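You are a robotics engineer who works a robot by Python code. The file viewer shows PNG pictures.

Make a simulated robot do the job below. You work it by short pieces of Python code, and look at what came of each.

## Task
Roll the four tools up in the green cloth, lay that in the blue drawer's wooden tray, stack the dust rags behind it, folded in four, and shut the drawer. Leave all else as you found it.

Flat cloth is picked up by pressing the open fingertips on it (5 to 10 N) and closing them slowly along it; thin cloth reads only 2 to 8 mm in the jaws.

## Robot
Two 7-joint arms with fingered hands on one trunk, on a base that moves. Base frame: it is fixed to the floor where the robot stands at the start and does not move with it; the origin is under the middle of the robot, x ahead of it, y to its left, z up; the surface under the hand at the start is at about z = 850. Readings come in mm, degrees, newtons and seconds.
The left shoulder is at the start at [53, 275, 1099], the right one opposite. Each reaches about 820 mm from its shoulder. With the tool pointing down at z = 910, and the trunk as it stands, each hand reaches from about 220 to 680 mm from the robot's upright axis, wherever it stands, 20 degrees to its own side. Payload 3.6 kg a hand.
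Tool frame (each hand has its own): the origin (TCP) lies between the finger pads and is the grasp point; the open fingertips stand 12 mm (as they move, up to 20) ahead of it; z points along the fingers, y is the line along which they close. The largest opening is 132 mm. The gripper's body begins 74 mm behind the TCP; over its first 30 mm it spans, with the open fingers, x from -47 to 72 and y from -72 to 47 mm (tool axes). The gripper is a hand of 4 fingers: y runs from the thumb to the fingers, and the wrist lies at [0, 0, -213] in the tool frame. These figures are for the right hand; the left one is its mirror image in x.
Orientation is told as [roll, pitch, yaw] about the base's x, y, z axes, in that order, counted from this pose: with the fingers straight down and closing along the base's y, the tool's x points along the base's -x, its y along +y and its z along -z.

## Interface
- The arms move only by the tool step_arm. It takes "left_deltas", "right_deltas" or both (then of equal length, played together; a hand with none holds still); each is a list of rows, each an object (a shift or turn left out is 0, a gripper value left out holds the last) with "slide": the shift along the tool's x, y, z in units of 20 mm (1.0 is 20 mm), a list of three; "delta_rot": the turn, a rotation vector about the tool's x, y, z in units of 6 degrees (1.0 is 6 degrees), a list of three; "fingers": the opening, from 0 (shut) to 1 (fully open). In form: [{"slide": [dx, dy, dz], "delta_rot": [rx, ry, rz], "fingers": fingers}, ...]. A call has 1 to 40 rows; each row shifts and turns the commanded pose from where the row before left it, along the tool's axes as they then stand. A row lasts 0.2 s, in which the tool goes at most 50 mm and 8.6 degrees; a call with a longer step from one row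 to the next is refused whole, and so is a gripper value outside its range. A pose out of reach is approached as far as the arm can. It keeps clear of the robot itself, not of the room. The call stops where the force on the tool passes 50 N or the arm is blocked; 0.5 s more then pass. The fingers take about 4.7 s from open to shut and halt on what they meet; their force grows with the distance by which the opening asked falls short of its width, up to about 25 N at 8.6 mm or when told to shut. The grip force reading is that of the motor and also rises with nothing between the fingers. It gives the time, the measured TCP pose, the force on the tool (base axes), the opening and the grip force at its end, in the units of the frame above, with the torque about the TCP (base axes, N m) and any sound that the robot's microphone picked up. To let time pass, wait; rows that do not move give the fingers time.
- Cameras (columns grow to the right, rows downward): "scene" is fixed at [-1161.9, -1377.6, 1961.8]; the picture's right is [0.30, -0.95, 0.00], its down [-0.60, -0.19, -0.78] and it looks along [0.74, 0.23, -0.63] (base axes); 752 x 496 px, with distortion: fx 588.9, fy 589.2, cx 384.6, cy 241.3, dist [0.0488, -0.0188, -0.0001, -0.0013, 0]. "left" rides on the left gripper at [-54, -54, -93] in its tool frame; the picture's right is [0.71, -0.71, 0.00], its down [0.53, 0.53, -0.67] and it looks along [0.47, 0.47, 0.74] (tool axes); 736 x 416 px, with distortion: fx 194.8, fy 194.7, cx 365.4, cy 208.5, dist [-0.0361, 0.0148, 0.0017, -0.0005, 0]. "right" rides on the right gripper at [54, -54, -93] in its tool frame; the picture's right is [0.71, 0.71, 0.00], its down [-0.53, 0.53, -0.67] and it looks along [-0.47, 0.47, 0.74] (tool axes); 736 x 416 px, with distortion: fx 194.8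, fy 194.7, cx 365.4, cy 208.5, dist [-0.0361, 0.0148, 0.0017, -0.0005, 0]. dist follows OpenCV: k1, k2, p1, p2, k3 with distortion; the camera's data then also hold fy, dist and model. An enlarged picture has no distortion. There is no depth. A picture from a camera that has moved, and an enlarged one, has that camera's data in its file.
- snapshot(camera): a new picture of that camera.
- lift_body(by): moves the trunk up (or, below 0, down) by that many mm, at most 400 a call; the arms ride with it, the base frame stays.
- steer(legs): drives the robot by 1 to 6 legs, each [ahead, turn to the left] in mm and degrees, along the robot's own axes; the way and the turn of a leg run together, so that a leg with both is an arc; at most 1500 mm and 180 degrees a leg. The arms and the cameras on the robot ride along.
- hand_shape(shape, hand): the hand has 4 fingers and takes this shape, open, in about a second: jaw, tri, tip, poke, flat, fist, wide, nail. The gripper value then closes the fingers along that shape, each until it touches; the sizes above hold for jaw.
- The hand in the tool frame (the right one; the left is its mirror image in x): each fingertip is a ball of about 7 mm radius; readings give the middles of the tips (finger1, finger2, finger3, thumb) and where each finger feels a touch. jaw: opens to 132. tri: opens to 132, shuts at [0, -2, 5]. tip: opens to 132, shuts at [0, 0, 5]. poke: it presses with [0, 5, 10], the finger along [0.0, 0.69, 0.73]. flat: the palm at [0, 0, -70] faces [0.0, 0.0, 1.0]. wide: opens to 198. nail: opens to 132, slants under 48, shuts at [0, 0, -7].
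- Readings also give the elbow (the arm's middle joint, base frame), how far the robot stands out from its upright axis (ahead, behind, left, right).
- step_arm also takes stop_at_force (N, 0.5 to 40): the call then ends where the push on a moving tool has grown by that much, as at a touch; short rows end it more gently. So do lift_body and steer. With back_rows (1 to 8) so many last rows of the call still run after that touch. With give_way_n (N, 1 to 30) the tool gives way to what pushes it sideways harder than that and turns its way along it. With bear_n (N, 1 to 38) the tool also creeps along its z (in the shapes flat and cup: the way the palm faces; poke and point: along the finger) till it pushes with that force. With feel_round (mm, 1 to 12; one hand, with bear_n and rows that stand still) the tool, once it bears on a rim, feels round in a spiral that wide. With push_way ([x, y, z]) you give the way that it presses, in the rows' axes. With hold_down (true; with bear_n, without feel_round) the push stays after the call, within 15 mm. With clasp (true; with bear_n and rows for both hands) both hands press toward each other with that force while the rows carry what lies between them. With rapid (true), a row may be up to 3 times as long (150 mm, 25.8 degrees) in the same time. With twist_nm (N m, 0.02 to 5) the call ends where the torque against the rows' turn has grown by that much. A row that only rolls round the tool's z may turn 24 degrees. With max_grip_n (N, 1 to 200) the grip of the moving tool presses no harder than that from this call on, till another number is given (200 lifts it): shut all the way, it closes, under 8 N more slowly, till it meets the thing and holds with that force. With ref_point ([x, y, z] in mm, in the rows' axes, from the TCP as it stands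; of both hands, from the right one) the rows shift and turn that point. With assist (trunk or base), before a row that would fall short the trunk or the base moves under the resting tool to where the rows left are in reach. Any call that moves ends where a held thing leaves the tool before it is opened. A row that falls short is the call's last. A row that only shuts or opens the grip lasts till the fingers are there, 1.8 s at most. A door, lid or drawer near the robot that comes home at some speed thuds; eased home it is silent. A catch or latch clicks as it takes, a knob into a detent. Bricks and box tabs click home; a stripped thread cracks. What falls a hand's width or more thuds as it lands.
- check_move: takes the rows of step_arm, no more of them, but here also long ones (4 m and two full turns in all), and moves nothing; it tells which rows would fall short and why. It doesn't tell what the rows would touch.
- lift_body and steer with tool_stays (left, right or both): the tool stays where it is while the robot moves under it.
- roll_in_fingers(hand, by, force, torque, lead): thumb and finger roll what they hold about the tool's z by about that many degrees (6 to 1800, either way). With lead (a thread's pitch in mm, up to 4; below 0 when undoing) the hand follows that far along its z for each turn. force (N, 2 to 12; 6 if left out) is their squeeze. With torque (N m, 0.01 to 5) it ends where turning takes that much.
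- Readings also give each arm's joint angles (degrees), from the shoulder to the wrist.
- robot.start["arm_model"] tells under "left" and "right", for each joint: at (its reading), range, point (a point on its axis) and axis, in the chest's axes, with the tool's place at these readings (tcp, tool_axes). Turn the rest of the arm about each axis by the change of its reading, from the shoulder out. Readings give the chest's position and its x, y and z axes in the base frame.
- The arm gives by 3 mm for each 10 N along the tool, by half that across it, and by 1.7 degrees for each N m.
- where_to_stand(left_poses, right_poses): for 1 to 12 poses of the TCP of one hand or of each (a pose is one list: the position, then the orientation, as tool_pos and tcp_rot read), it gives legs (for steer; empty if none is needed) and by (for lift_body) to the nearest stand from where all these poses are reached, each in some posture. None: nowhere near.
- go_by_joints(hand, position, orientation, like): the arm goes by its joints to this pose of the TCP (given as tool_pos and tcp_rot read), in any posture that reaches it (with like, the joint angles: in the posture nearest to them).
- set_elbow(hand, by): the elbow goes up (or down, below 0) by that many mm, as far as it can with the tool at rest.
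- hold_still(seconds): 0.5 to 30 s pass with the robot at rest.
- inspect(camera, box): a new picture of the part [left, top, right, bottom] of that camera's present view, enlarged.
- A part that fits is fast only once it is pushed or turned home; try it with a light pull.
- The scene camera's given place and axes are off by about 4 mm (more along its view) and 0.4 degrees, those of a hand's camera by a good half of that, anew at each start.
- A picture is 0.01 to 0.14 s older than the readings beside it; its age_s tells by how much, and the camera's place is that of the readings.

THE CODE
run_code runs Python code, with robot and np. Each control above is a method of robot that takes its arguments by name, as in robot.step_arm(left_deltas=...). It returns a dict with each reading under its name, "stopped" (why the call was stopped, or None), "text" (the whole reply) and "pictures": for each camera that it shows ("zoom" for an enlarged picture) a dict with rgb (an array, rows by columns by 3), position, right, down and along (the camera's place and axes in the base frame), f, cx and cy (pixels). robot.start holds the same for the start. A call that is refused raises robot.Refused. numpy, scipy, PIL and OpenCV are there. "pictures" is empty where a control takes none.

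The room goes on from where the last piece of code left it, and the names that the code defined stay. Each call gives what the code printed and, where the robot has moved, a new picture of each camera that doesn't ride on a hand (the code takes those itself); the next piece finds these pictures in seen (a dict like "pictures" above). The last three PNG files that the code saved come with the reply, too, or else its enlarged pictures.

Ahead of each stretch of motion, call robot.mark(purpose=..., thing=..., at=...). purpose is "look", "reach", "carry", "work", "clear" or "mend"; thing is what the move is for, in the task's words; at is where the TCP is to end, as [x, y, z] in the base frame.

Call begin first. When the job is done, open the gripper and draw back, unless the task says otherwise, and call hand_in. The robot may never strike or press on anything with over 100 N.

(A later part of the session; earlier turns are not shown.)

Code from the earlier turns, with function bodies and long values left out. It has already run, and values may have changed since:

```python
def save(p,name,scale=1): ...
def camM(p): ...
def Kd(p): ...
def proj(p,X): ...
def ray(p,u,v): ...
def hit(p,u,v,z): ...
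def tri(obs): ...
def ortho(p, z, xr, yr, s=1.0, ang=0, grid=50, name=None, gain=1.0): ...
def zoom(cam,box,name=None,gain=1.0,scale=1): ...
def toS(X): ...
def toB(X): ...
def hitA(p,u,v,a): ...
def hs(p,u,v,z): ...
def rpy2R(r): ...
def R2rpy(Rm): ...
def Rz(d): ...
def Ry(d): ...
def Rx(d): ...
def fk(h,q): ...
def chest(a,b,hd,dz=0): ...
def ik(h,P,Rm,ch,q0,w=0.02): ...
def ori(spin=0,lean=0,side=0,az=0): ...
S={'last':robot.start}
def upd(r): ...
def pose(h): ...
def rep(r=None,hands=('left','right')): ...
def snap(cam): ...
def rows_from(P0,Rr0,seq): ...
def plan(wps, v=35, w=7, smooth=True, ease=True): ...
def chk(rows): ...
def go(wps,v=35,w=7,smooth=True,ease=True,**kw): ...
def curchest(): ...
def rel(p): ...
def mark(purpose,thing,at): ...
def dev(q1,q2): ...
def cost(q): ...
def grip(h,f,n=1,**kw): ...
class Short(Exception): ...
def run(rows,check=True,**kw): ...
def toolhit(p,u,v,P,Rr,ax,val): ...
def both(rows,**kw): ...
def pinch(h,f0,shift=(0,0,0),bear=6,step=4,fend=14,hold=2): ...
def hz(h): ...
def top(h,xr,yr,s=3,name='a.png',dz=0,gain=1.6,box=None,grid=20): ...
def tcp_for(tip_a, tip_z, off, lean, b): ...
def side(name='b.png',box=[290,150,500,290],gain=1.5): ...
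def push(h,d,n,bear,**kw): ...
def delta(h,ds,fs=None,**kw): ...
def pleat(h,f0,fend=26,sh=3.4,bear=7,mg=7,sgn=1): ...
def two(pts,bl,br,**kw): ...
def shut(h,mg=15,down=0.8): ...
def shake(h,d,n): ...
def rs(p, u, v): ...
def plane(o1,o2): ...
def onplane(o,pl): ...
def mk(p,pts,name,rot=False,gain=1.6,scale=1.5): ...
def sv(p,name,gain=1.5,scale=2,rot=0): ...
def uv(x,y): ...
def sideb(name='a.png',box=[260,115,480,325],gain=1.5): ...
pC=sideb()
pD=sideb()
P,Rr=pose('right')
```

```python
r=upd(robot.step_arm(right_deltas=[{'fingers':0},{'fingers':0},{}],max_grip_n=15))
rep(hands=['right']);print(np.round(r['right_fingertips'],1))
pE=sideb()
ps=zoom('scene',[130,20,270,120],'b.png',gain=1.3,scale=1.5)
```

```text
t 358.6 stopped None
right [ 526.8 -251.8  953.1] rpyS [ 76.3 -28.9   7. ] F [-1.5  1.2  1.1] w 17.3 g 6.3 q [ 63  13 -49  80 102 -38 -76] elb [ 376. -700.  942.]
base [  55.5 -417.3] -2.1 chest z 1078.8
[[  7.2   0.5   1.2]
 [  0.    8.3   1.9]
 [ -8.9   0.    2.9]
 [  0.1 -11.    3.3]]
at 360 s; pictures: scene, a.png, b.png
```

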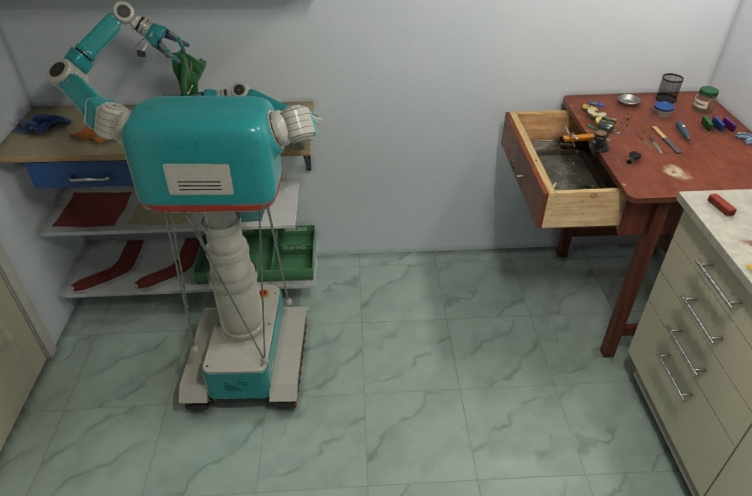

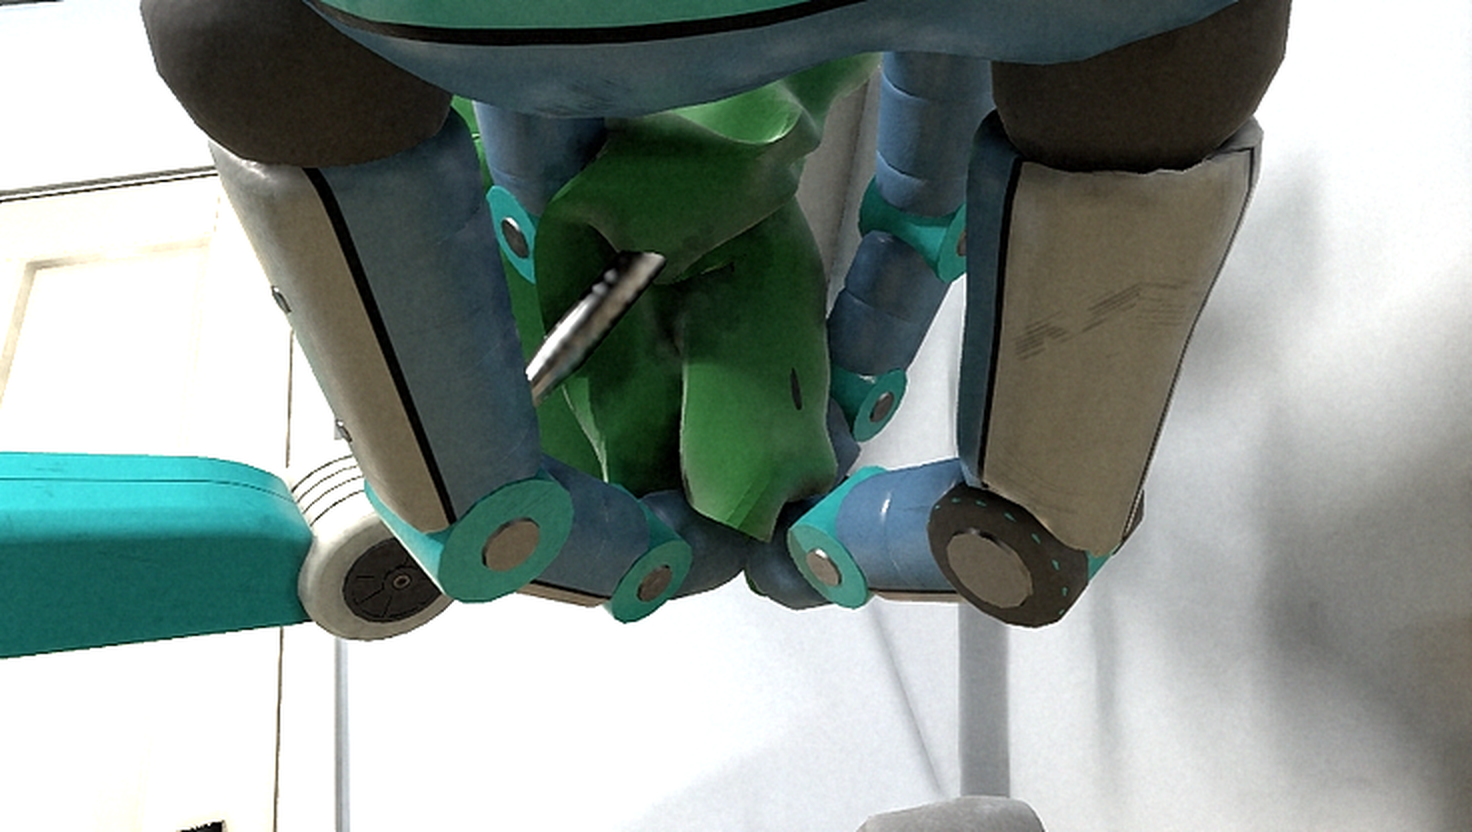

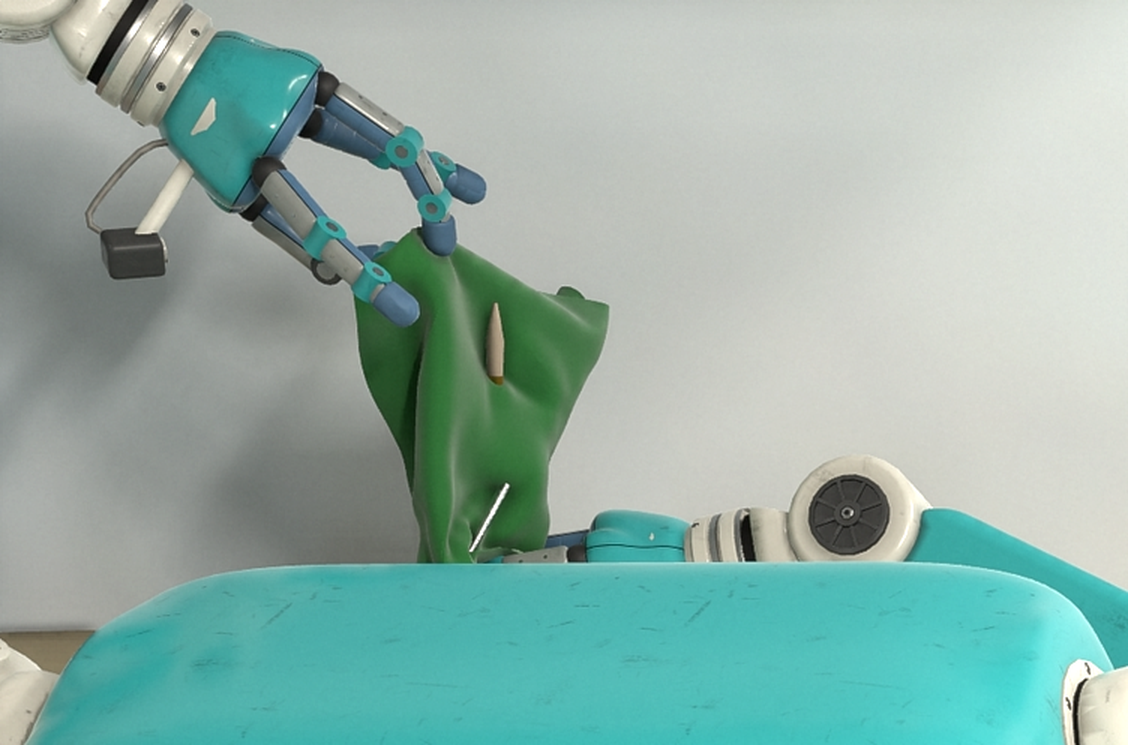

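```python
mark('mend','green cloth with the tools',[527,-400,975])
r=go({'left':[([535,-250,1115],None,None),([535,-228,1062],None,None)],'right':[([527,-345,962],ori(30,0,70),None),([527,-400,975],ori(30,0,60),None)]},v=22,w=5)
rep();print(np.round(r['right_fingertips'],1))
pE=sideb()
pl=snap('left');sv(pl,'b.png',gain=1.8)
```

```text
t 362.3 stopped None
left [ 534.4 -228.2 1061.6] rpyS [ 49.7  -0.1 180. ] F [ 1.4 -1.6 -0.4] w 9.4 g 15.1 q [ 68  71 -38  99 127 -75 -44] elb [ 321.  101. 1096.]
right [ 526.9 -400.2  974.8] rpyS [ 56.4 -26.   15.9] F [-1.4  2.   1.1] w 13.3 g 7.2 q [ 68  38 -48  98 103 -53 -62] elb [ 376. -820. 1005.]
base [  55.5 -417.3] -2.1 chest z 1076.8
[[ 6.   0.3  2.1]
 [ 0.   8.3  1.9]
 [-8.9  0.   2.9]
 [-0.1 -9.8  2.6]]
at 363 s; pictures: scene, a.png, b.png
```

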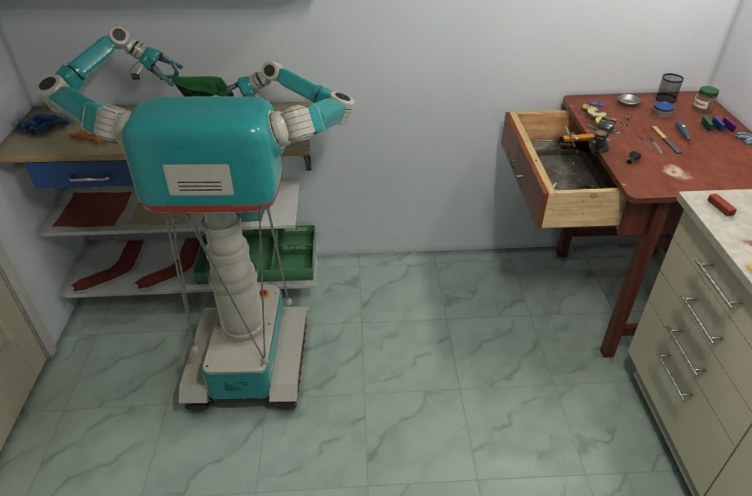

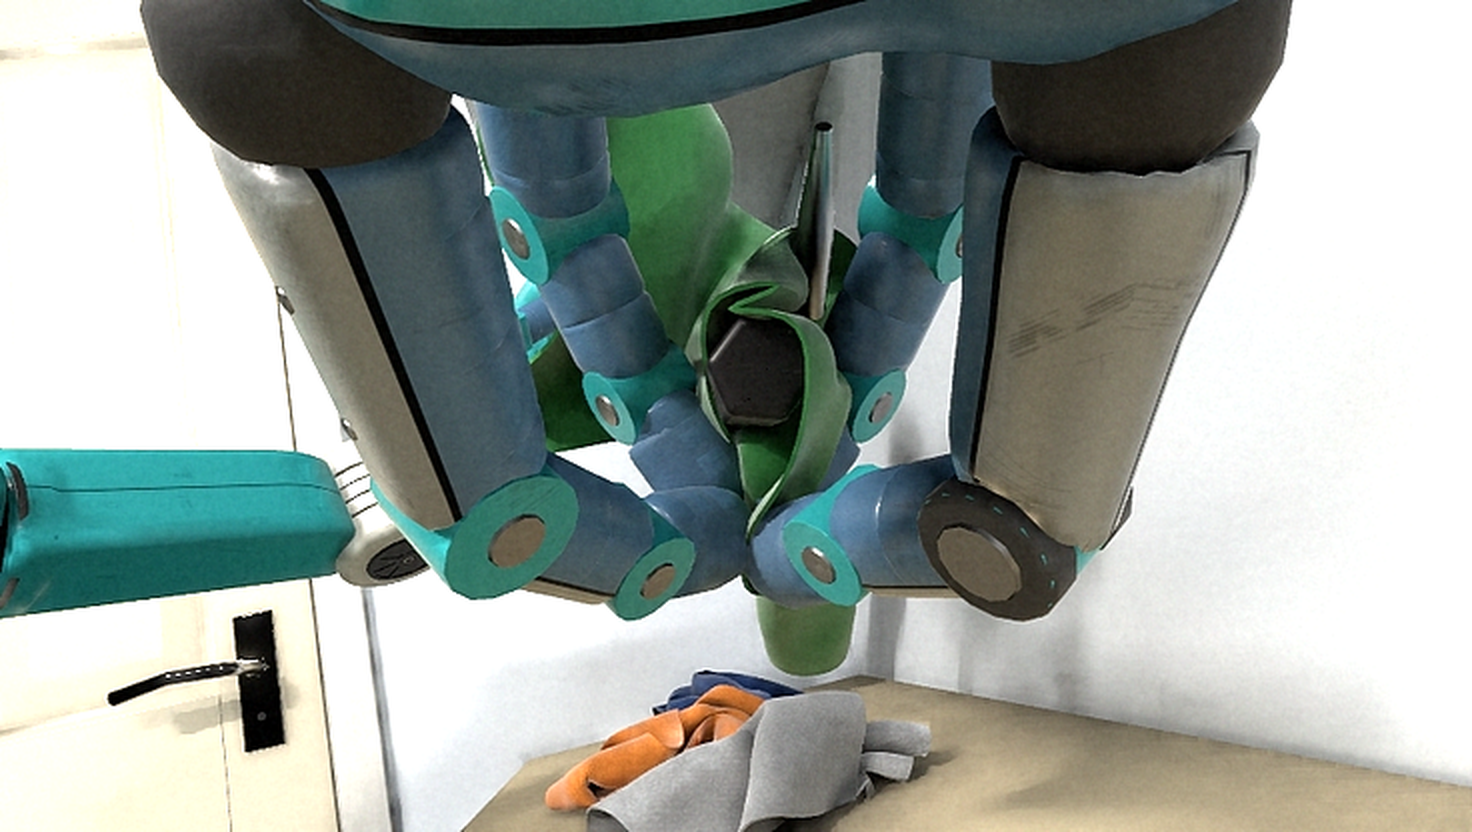

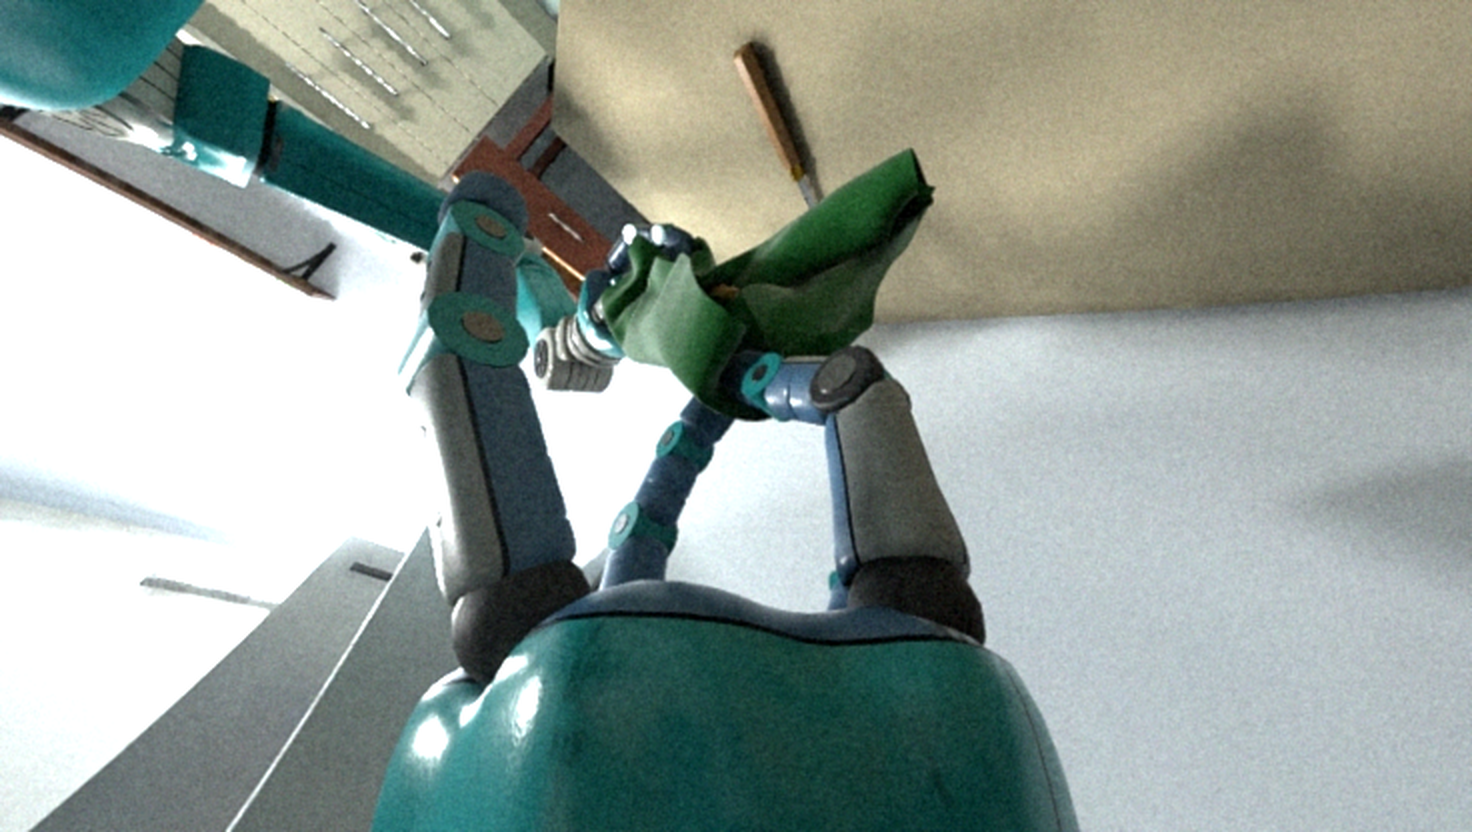

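```python
mark('mend','green cloth with the tools',[527,-460,975])
r=delta('right',[[0,-6,0]]*10,stop_at_force=5,max_grip_n=25)
rep();print(np.round(r['right_fingertips'],1))
pE=sideb()
pl=zoom('left',[270,40,510,240],'b.png',gain=2,scale=2)
ps=zoom('scene',[140,40,280,120],'c.png',gain=1.3,scale=1.5)
```

```text
t 365.6 stopped stopped in row 9 (right hand): the force on the tool changed by as much as was asked; the commanded pose now lies on the row's line, as far along as the tool got
left [ 534.3 -231.4 1060.8] rpyS [ 49.8  -0.2 180. ] F [ 1.2 -4.5 -1.3] w 9.0 g 15.2 q [ 68  71 -38  99 127 -74 -43] elb [ 324.  100. 1095.]
right [ 526.  -443.1  975.3] rpyS [ 56.4 -26.1  16. ] F [-1.1  5.   2.1] w 10.1 g 24.7 q [ 64  43 -44 100 107 -56 -66] elb [ 358. -850. 1000.]
base [  55.5 -417.3] -2.1 chest z 1076.8
[[ 3.9  0.4  1.5]
 [-0.3  5.8  3.5]
 [-7.8  0.7  3.2]
 [-0.4 -9.4  4.1]]
at 368 s; pictures: scene, a.png, b.png, c.png
```

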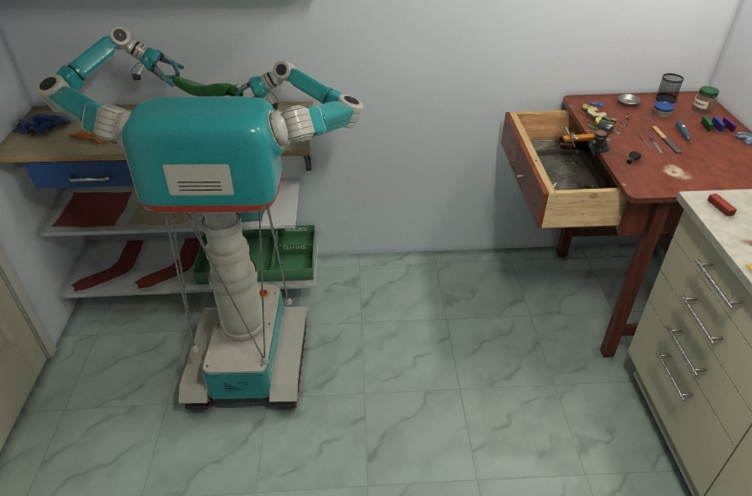

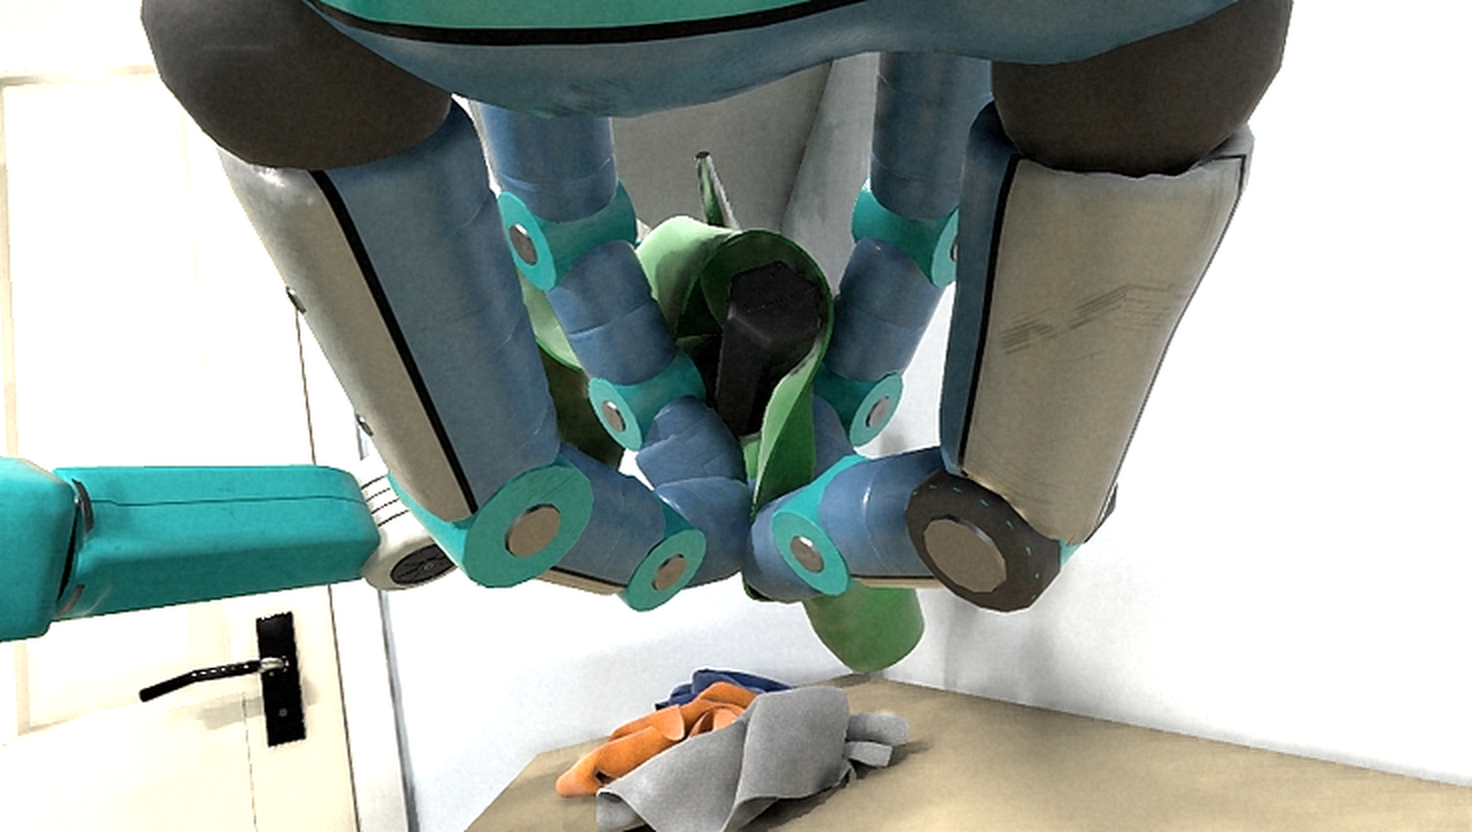

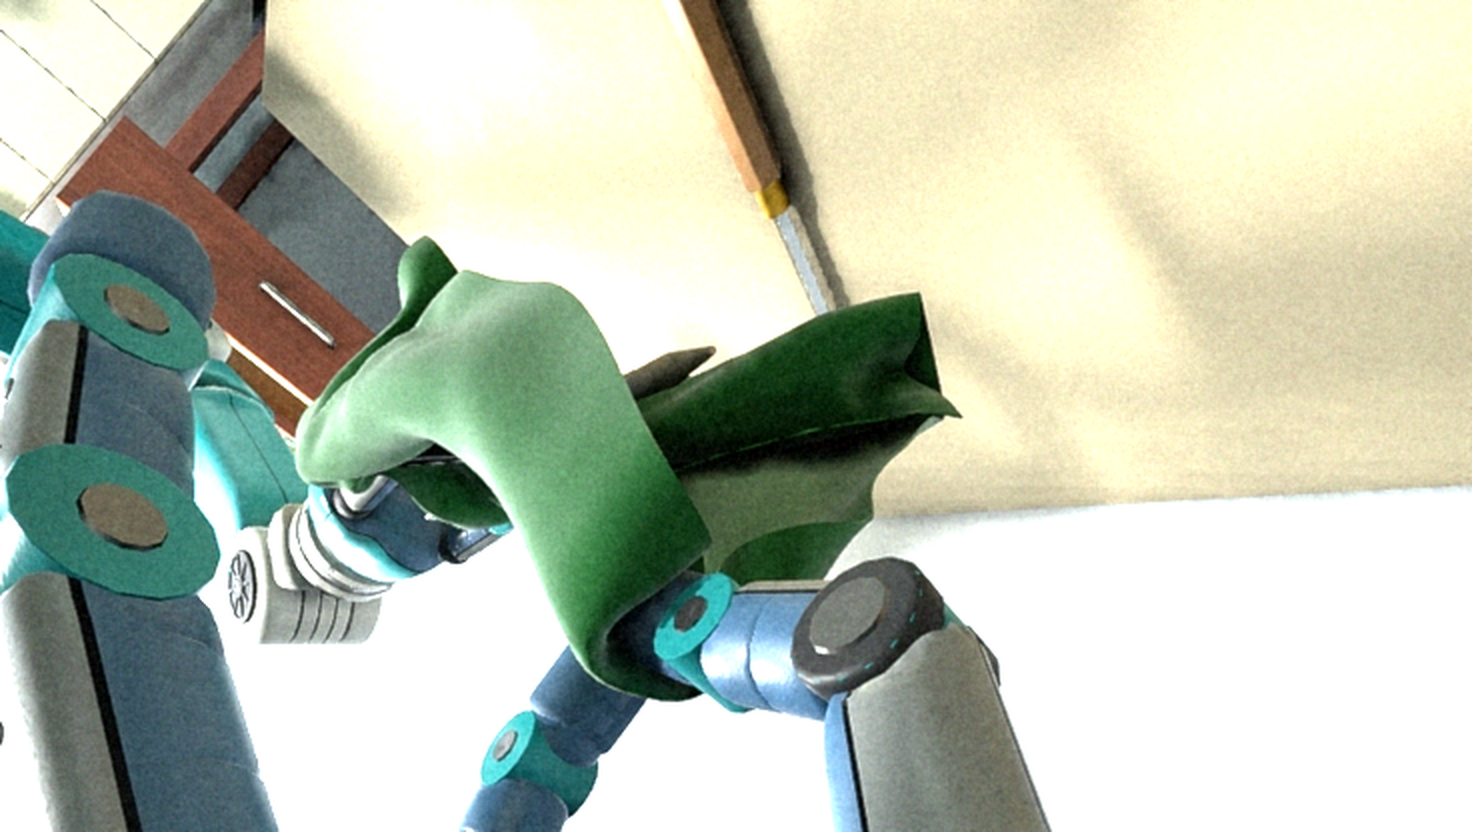

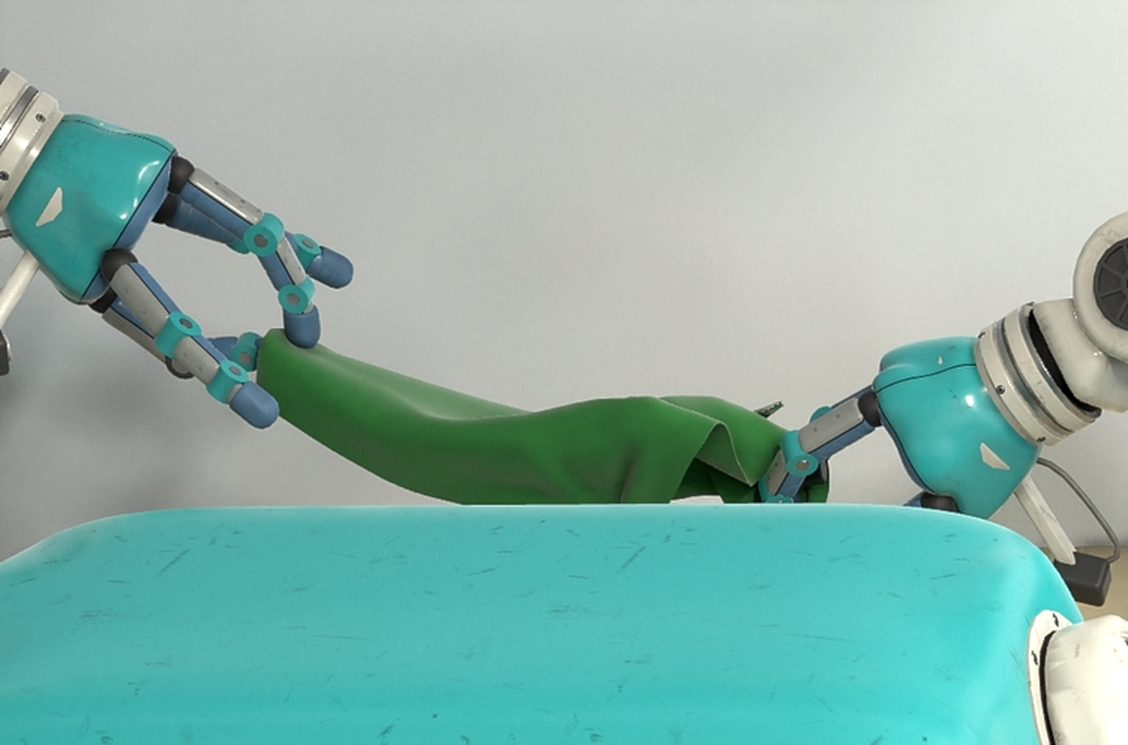

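```python
mark('mend','green cloth with the tools',[527,-480,975])
P,Rr=pose('right');s=(Rr.T@toB(np.array([0,-5.,-0.5]))/20).tolist()
r=upd(robot.step_arm(right_deltas=[{'slide':s}]*8,left_deltas=[{}]*8,stop_at_force=6,max_grip_n=25))
rep();print(np.round(r['right_fingertips'],1),np.round(r['left_fingertips'],1))
pE=sideb()
pl=zoom('left',[270,40,510,240],'b.png',gain=2,scale=2)
ps=zoom('scene',[140,40,280,120],'c.png',gain=1.3,scale=1.5)
```

```text
t 369.2 stopped stopped in row 5 (left hand): the force on the tool changed by as much as was asked; the commanded pose now lies on the row's line, as far along as the tool got
left [ 533.8 -235.1 1059.7] rpyS [ 49.9  -0.3 179.8] F [ 1.3 -4.5 -1.2] w 7.9 g 25.1 q [ 68  70 -38  99 127 -74 -43] elb [ 325.   98. 1094.]
right [ 525.6 -455.   974.1] rpyS [ 56.4 -26.1  16.1] F [-1.3  4.6  1.8] w 10.1 g 25.1 q [ 62  44 -43 101 108 -57 -67] elb [ 353. -858.  998.]
base [  55.5 -417.3] -2.1 chest z 1076.8
[[ 3.9  0.4  1.5]
 [-0.3  5.8  3.5]
 [-7.8  0.7  3.2]
 [-0.4 -9.4  4.1]] [[-74.8   0.4   3.9]
 [  0.8   3.1   0.8]
 [ 77.5   0.5   4.5]
 [  0.4  -7.8   2.9]]
at 372 s; pictures: scene, a.png, b.png, c.png
```

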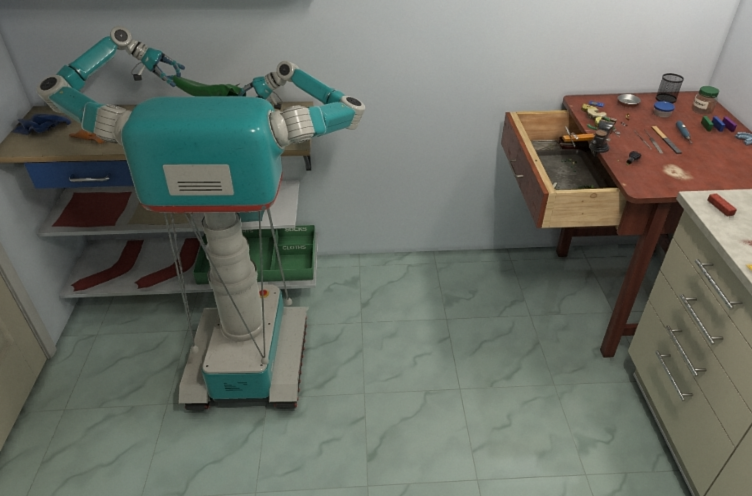

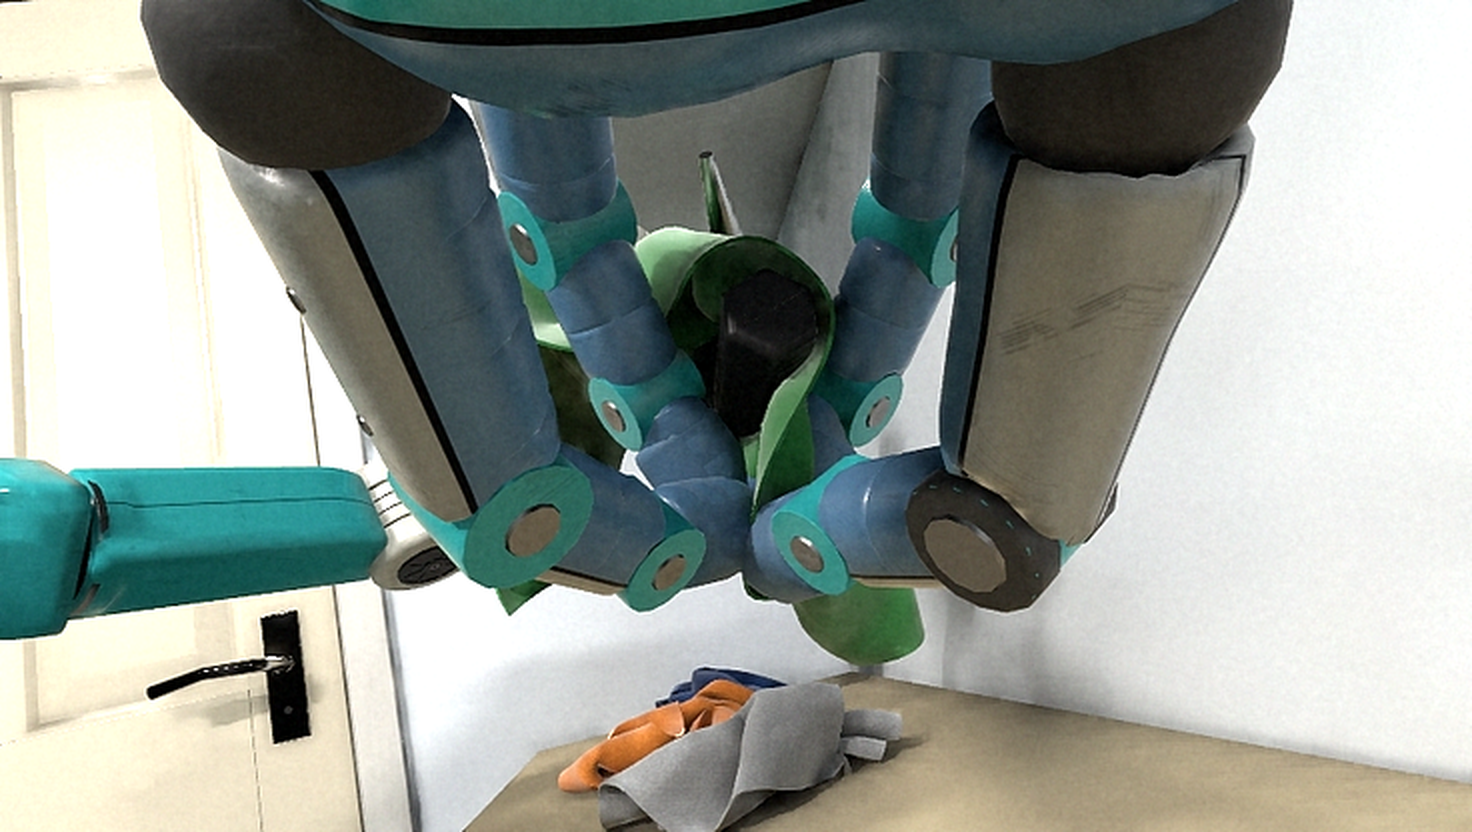

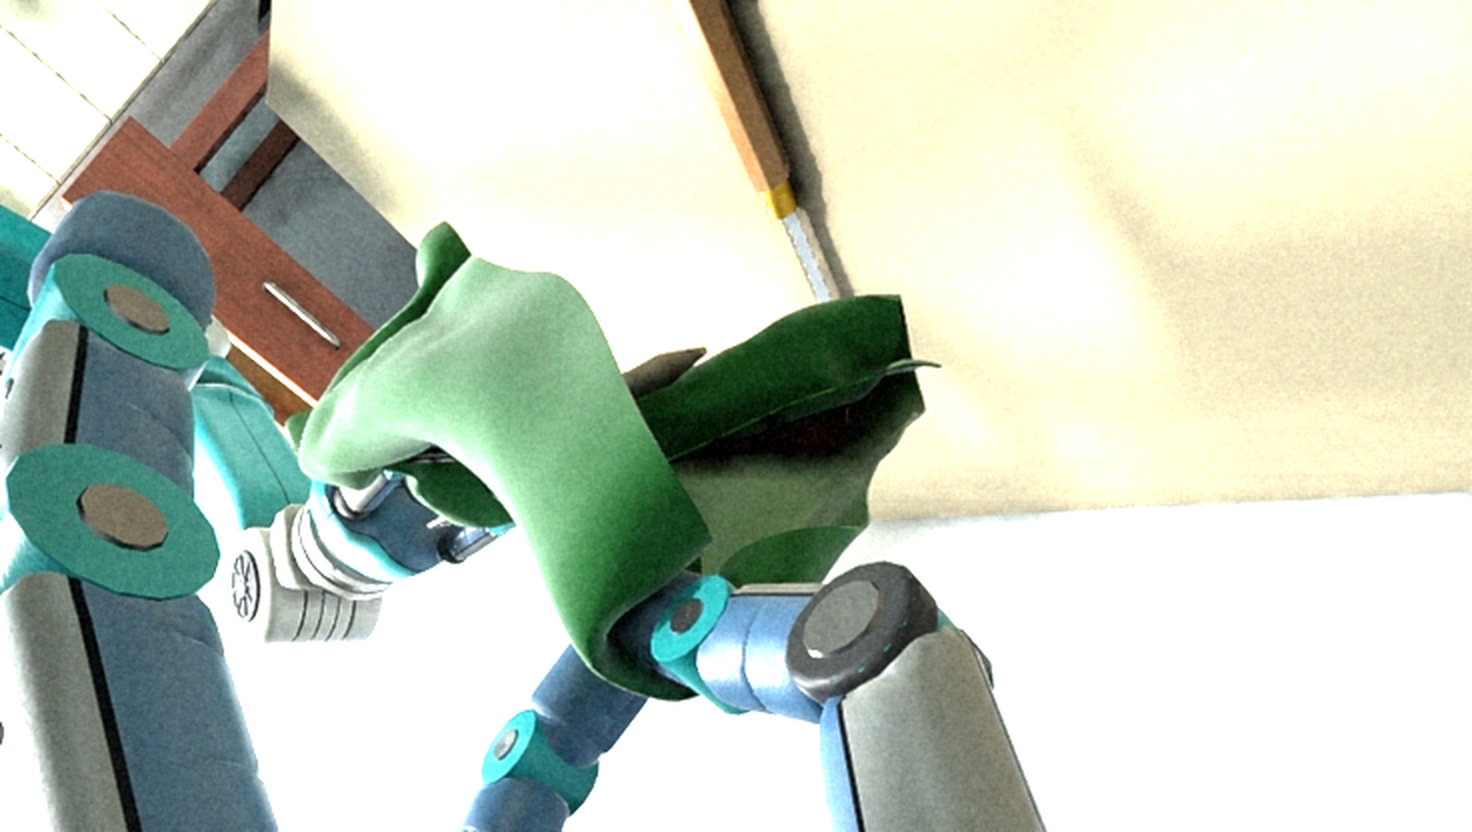

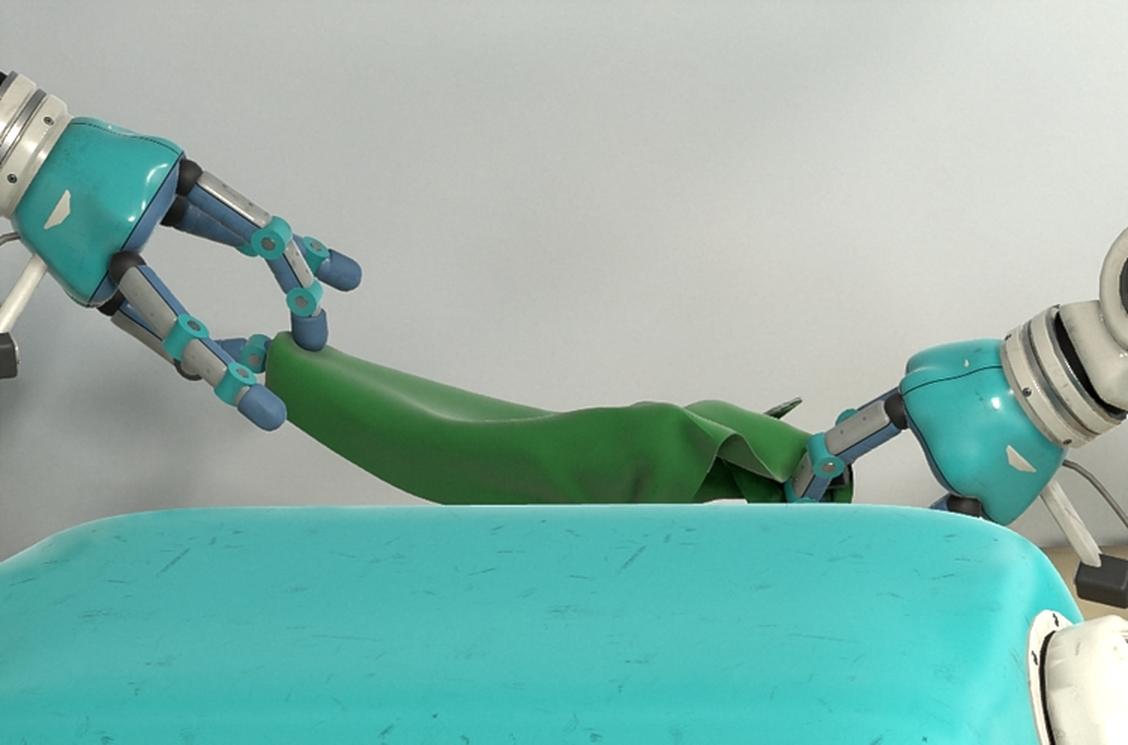

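```python
pl=zoom('left',[305,125,400,185],'a.png',gain=3,scale=2)
ps=zoom('scene',[190,70,260,110],'c.png',gain=1.6,scale=1.5)
pE=sideb('b.png',box=[330,150,460,300],gain=2.2)
```

```text
at 372 s; pictures: a.png, c.png, b.png
```

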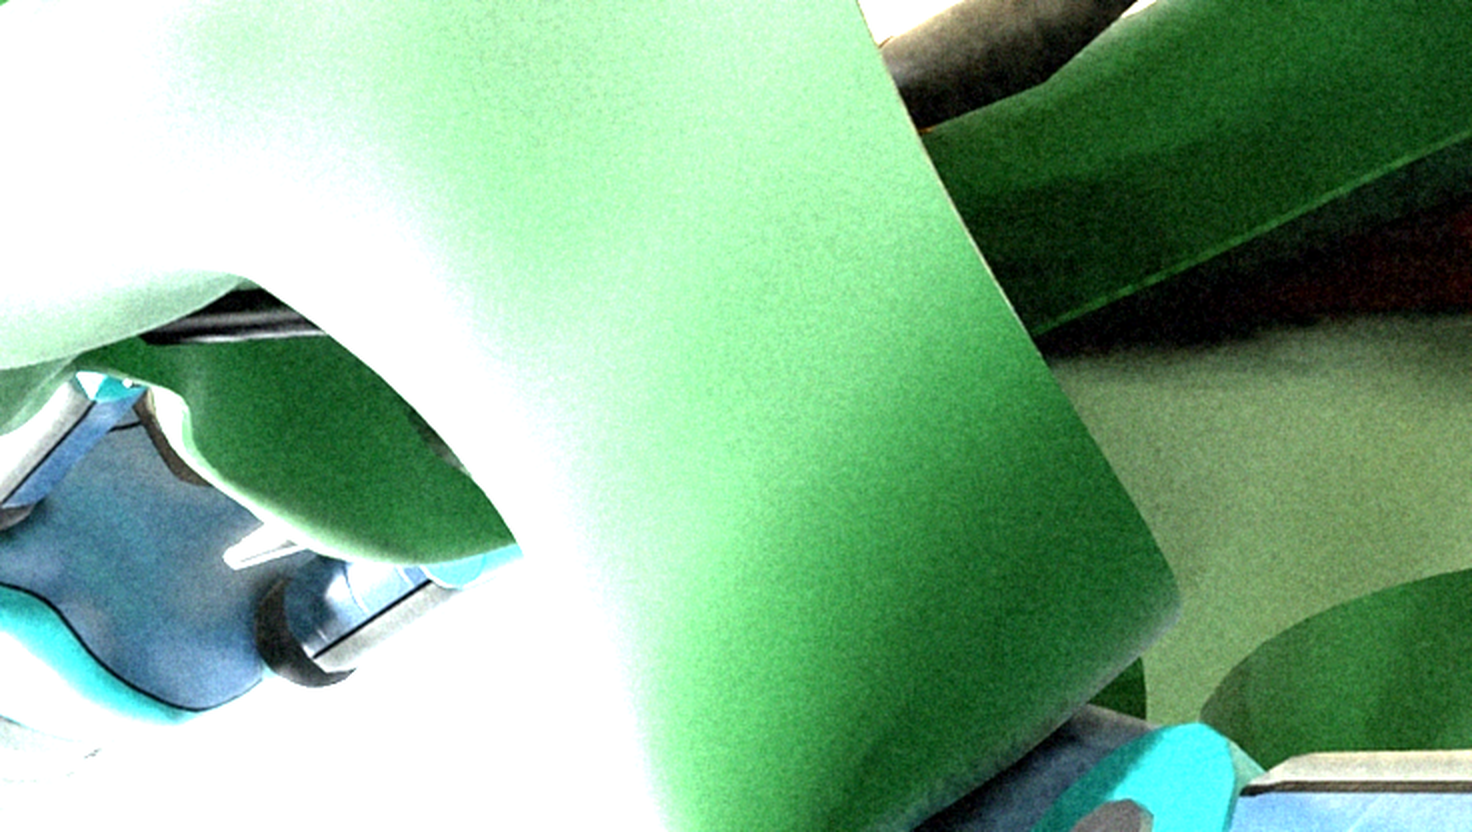

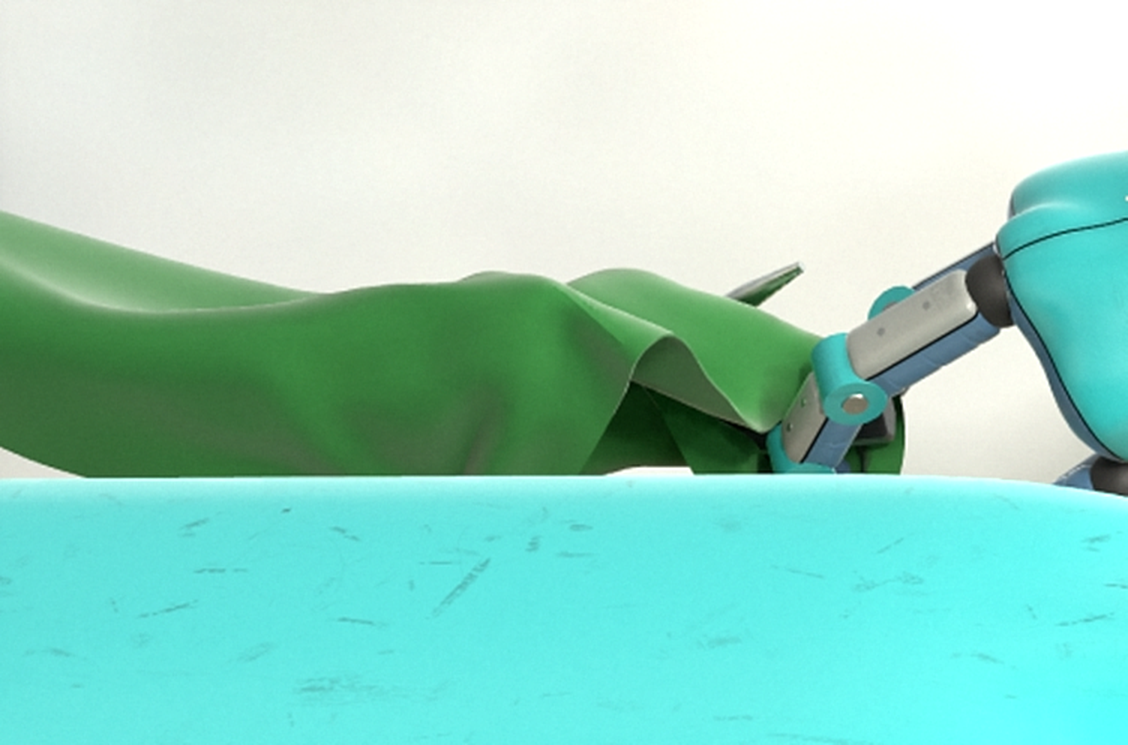

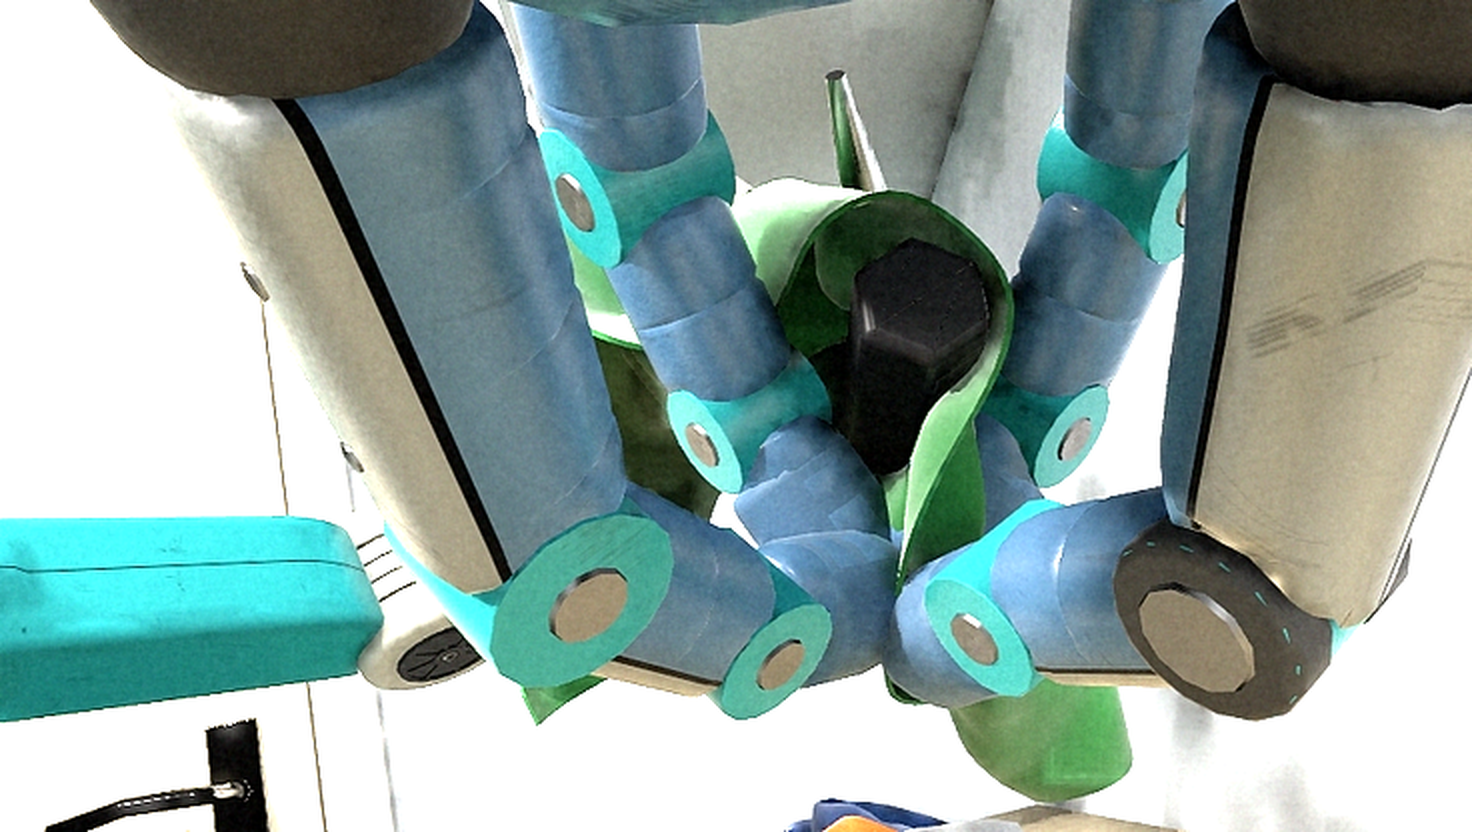

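```python
mark('mend','green cloth with the tools',[527,-500,970])
P,Rr=pose('right');s=(Rr.T@toB(np.array([0,-4.5,-0.5]))/20).tolist()
r=upd(robot.step_arm(right_deltas=[{'slide':s}]*10,left_deltas=[{}]*10,stop_at_force=9,max_grip_n=25))
rep();print(np.round(r['right_fingertips'],1),np.round(r['left_fingertips'],1))
pE=sideb()
pl=zoom('left',[270,40,510,240],'b.png',gain=2,scale=2)
ps=zoom('scene',[140,40,280,120],'c.png',gain=1.3,scale=1.5)
```

```text
t 374.1 stopped stopped in row 10 (right hand): the force on the tool changed by as much as was asked; the commanded pose now lies on the row's line, as far along as the tool got
left [ 532.9 -238.9 1058.1] rpyS [ 50.1  -0.5 179.6] F [ 1.1 -3.9 -0.9] w 7.9 g 25.6 q [ 68  70 -38  99 127 -74 -43] elb [ 327.   97. 1092.]
right [ 525.9 -488.9  970.9] rpyS [ 56.5 -26.1  16.2] F [-1.   3.8  1.9] w 9.7 g 25.6 q [ 59  48 -40 101 111 -60 -71] elb [ 337. -877.  993.]
base [  55.4 -417.3] -2.1 chest z 1076.8
[[ 3.9  0.4  1.5]
 [ 0.4  6.6  1.9]
 [-7.8  0.7  3.2]
 [-0.4 -9.4  4.1]] [[-74.8   0.4   3.9]
 [  0.8   3.1   0.8]
 [ 77.5   0.5   4.5]
 [  0.4  -7.8   2.9]]
at 376 s; pictures: scene, a.png, b.png, c.png
```

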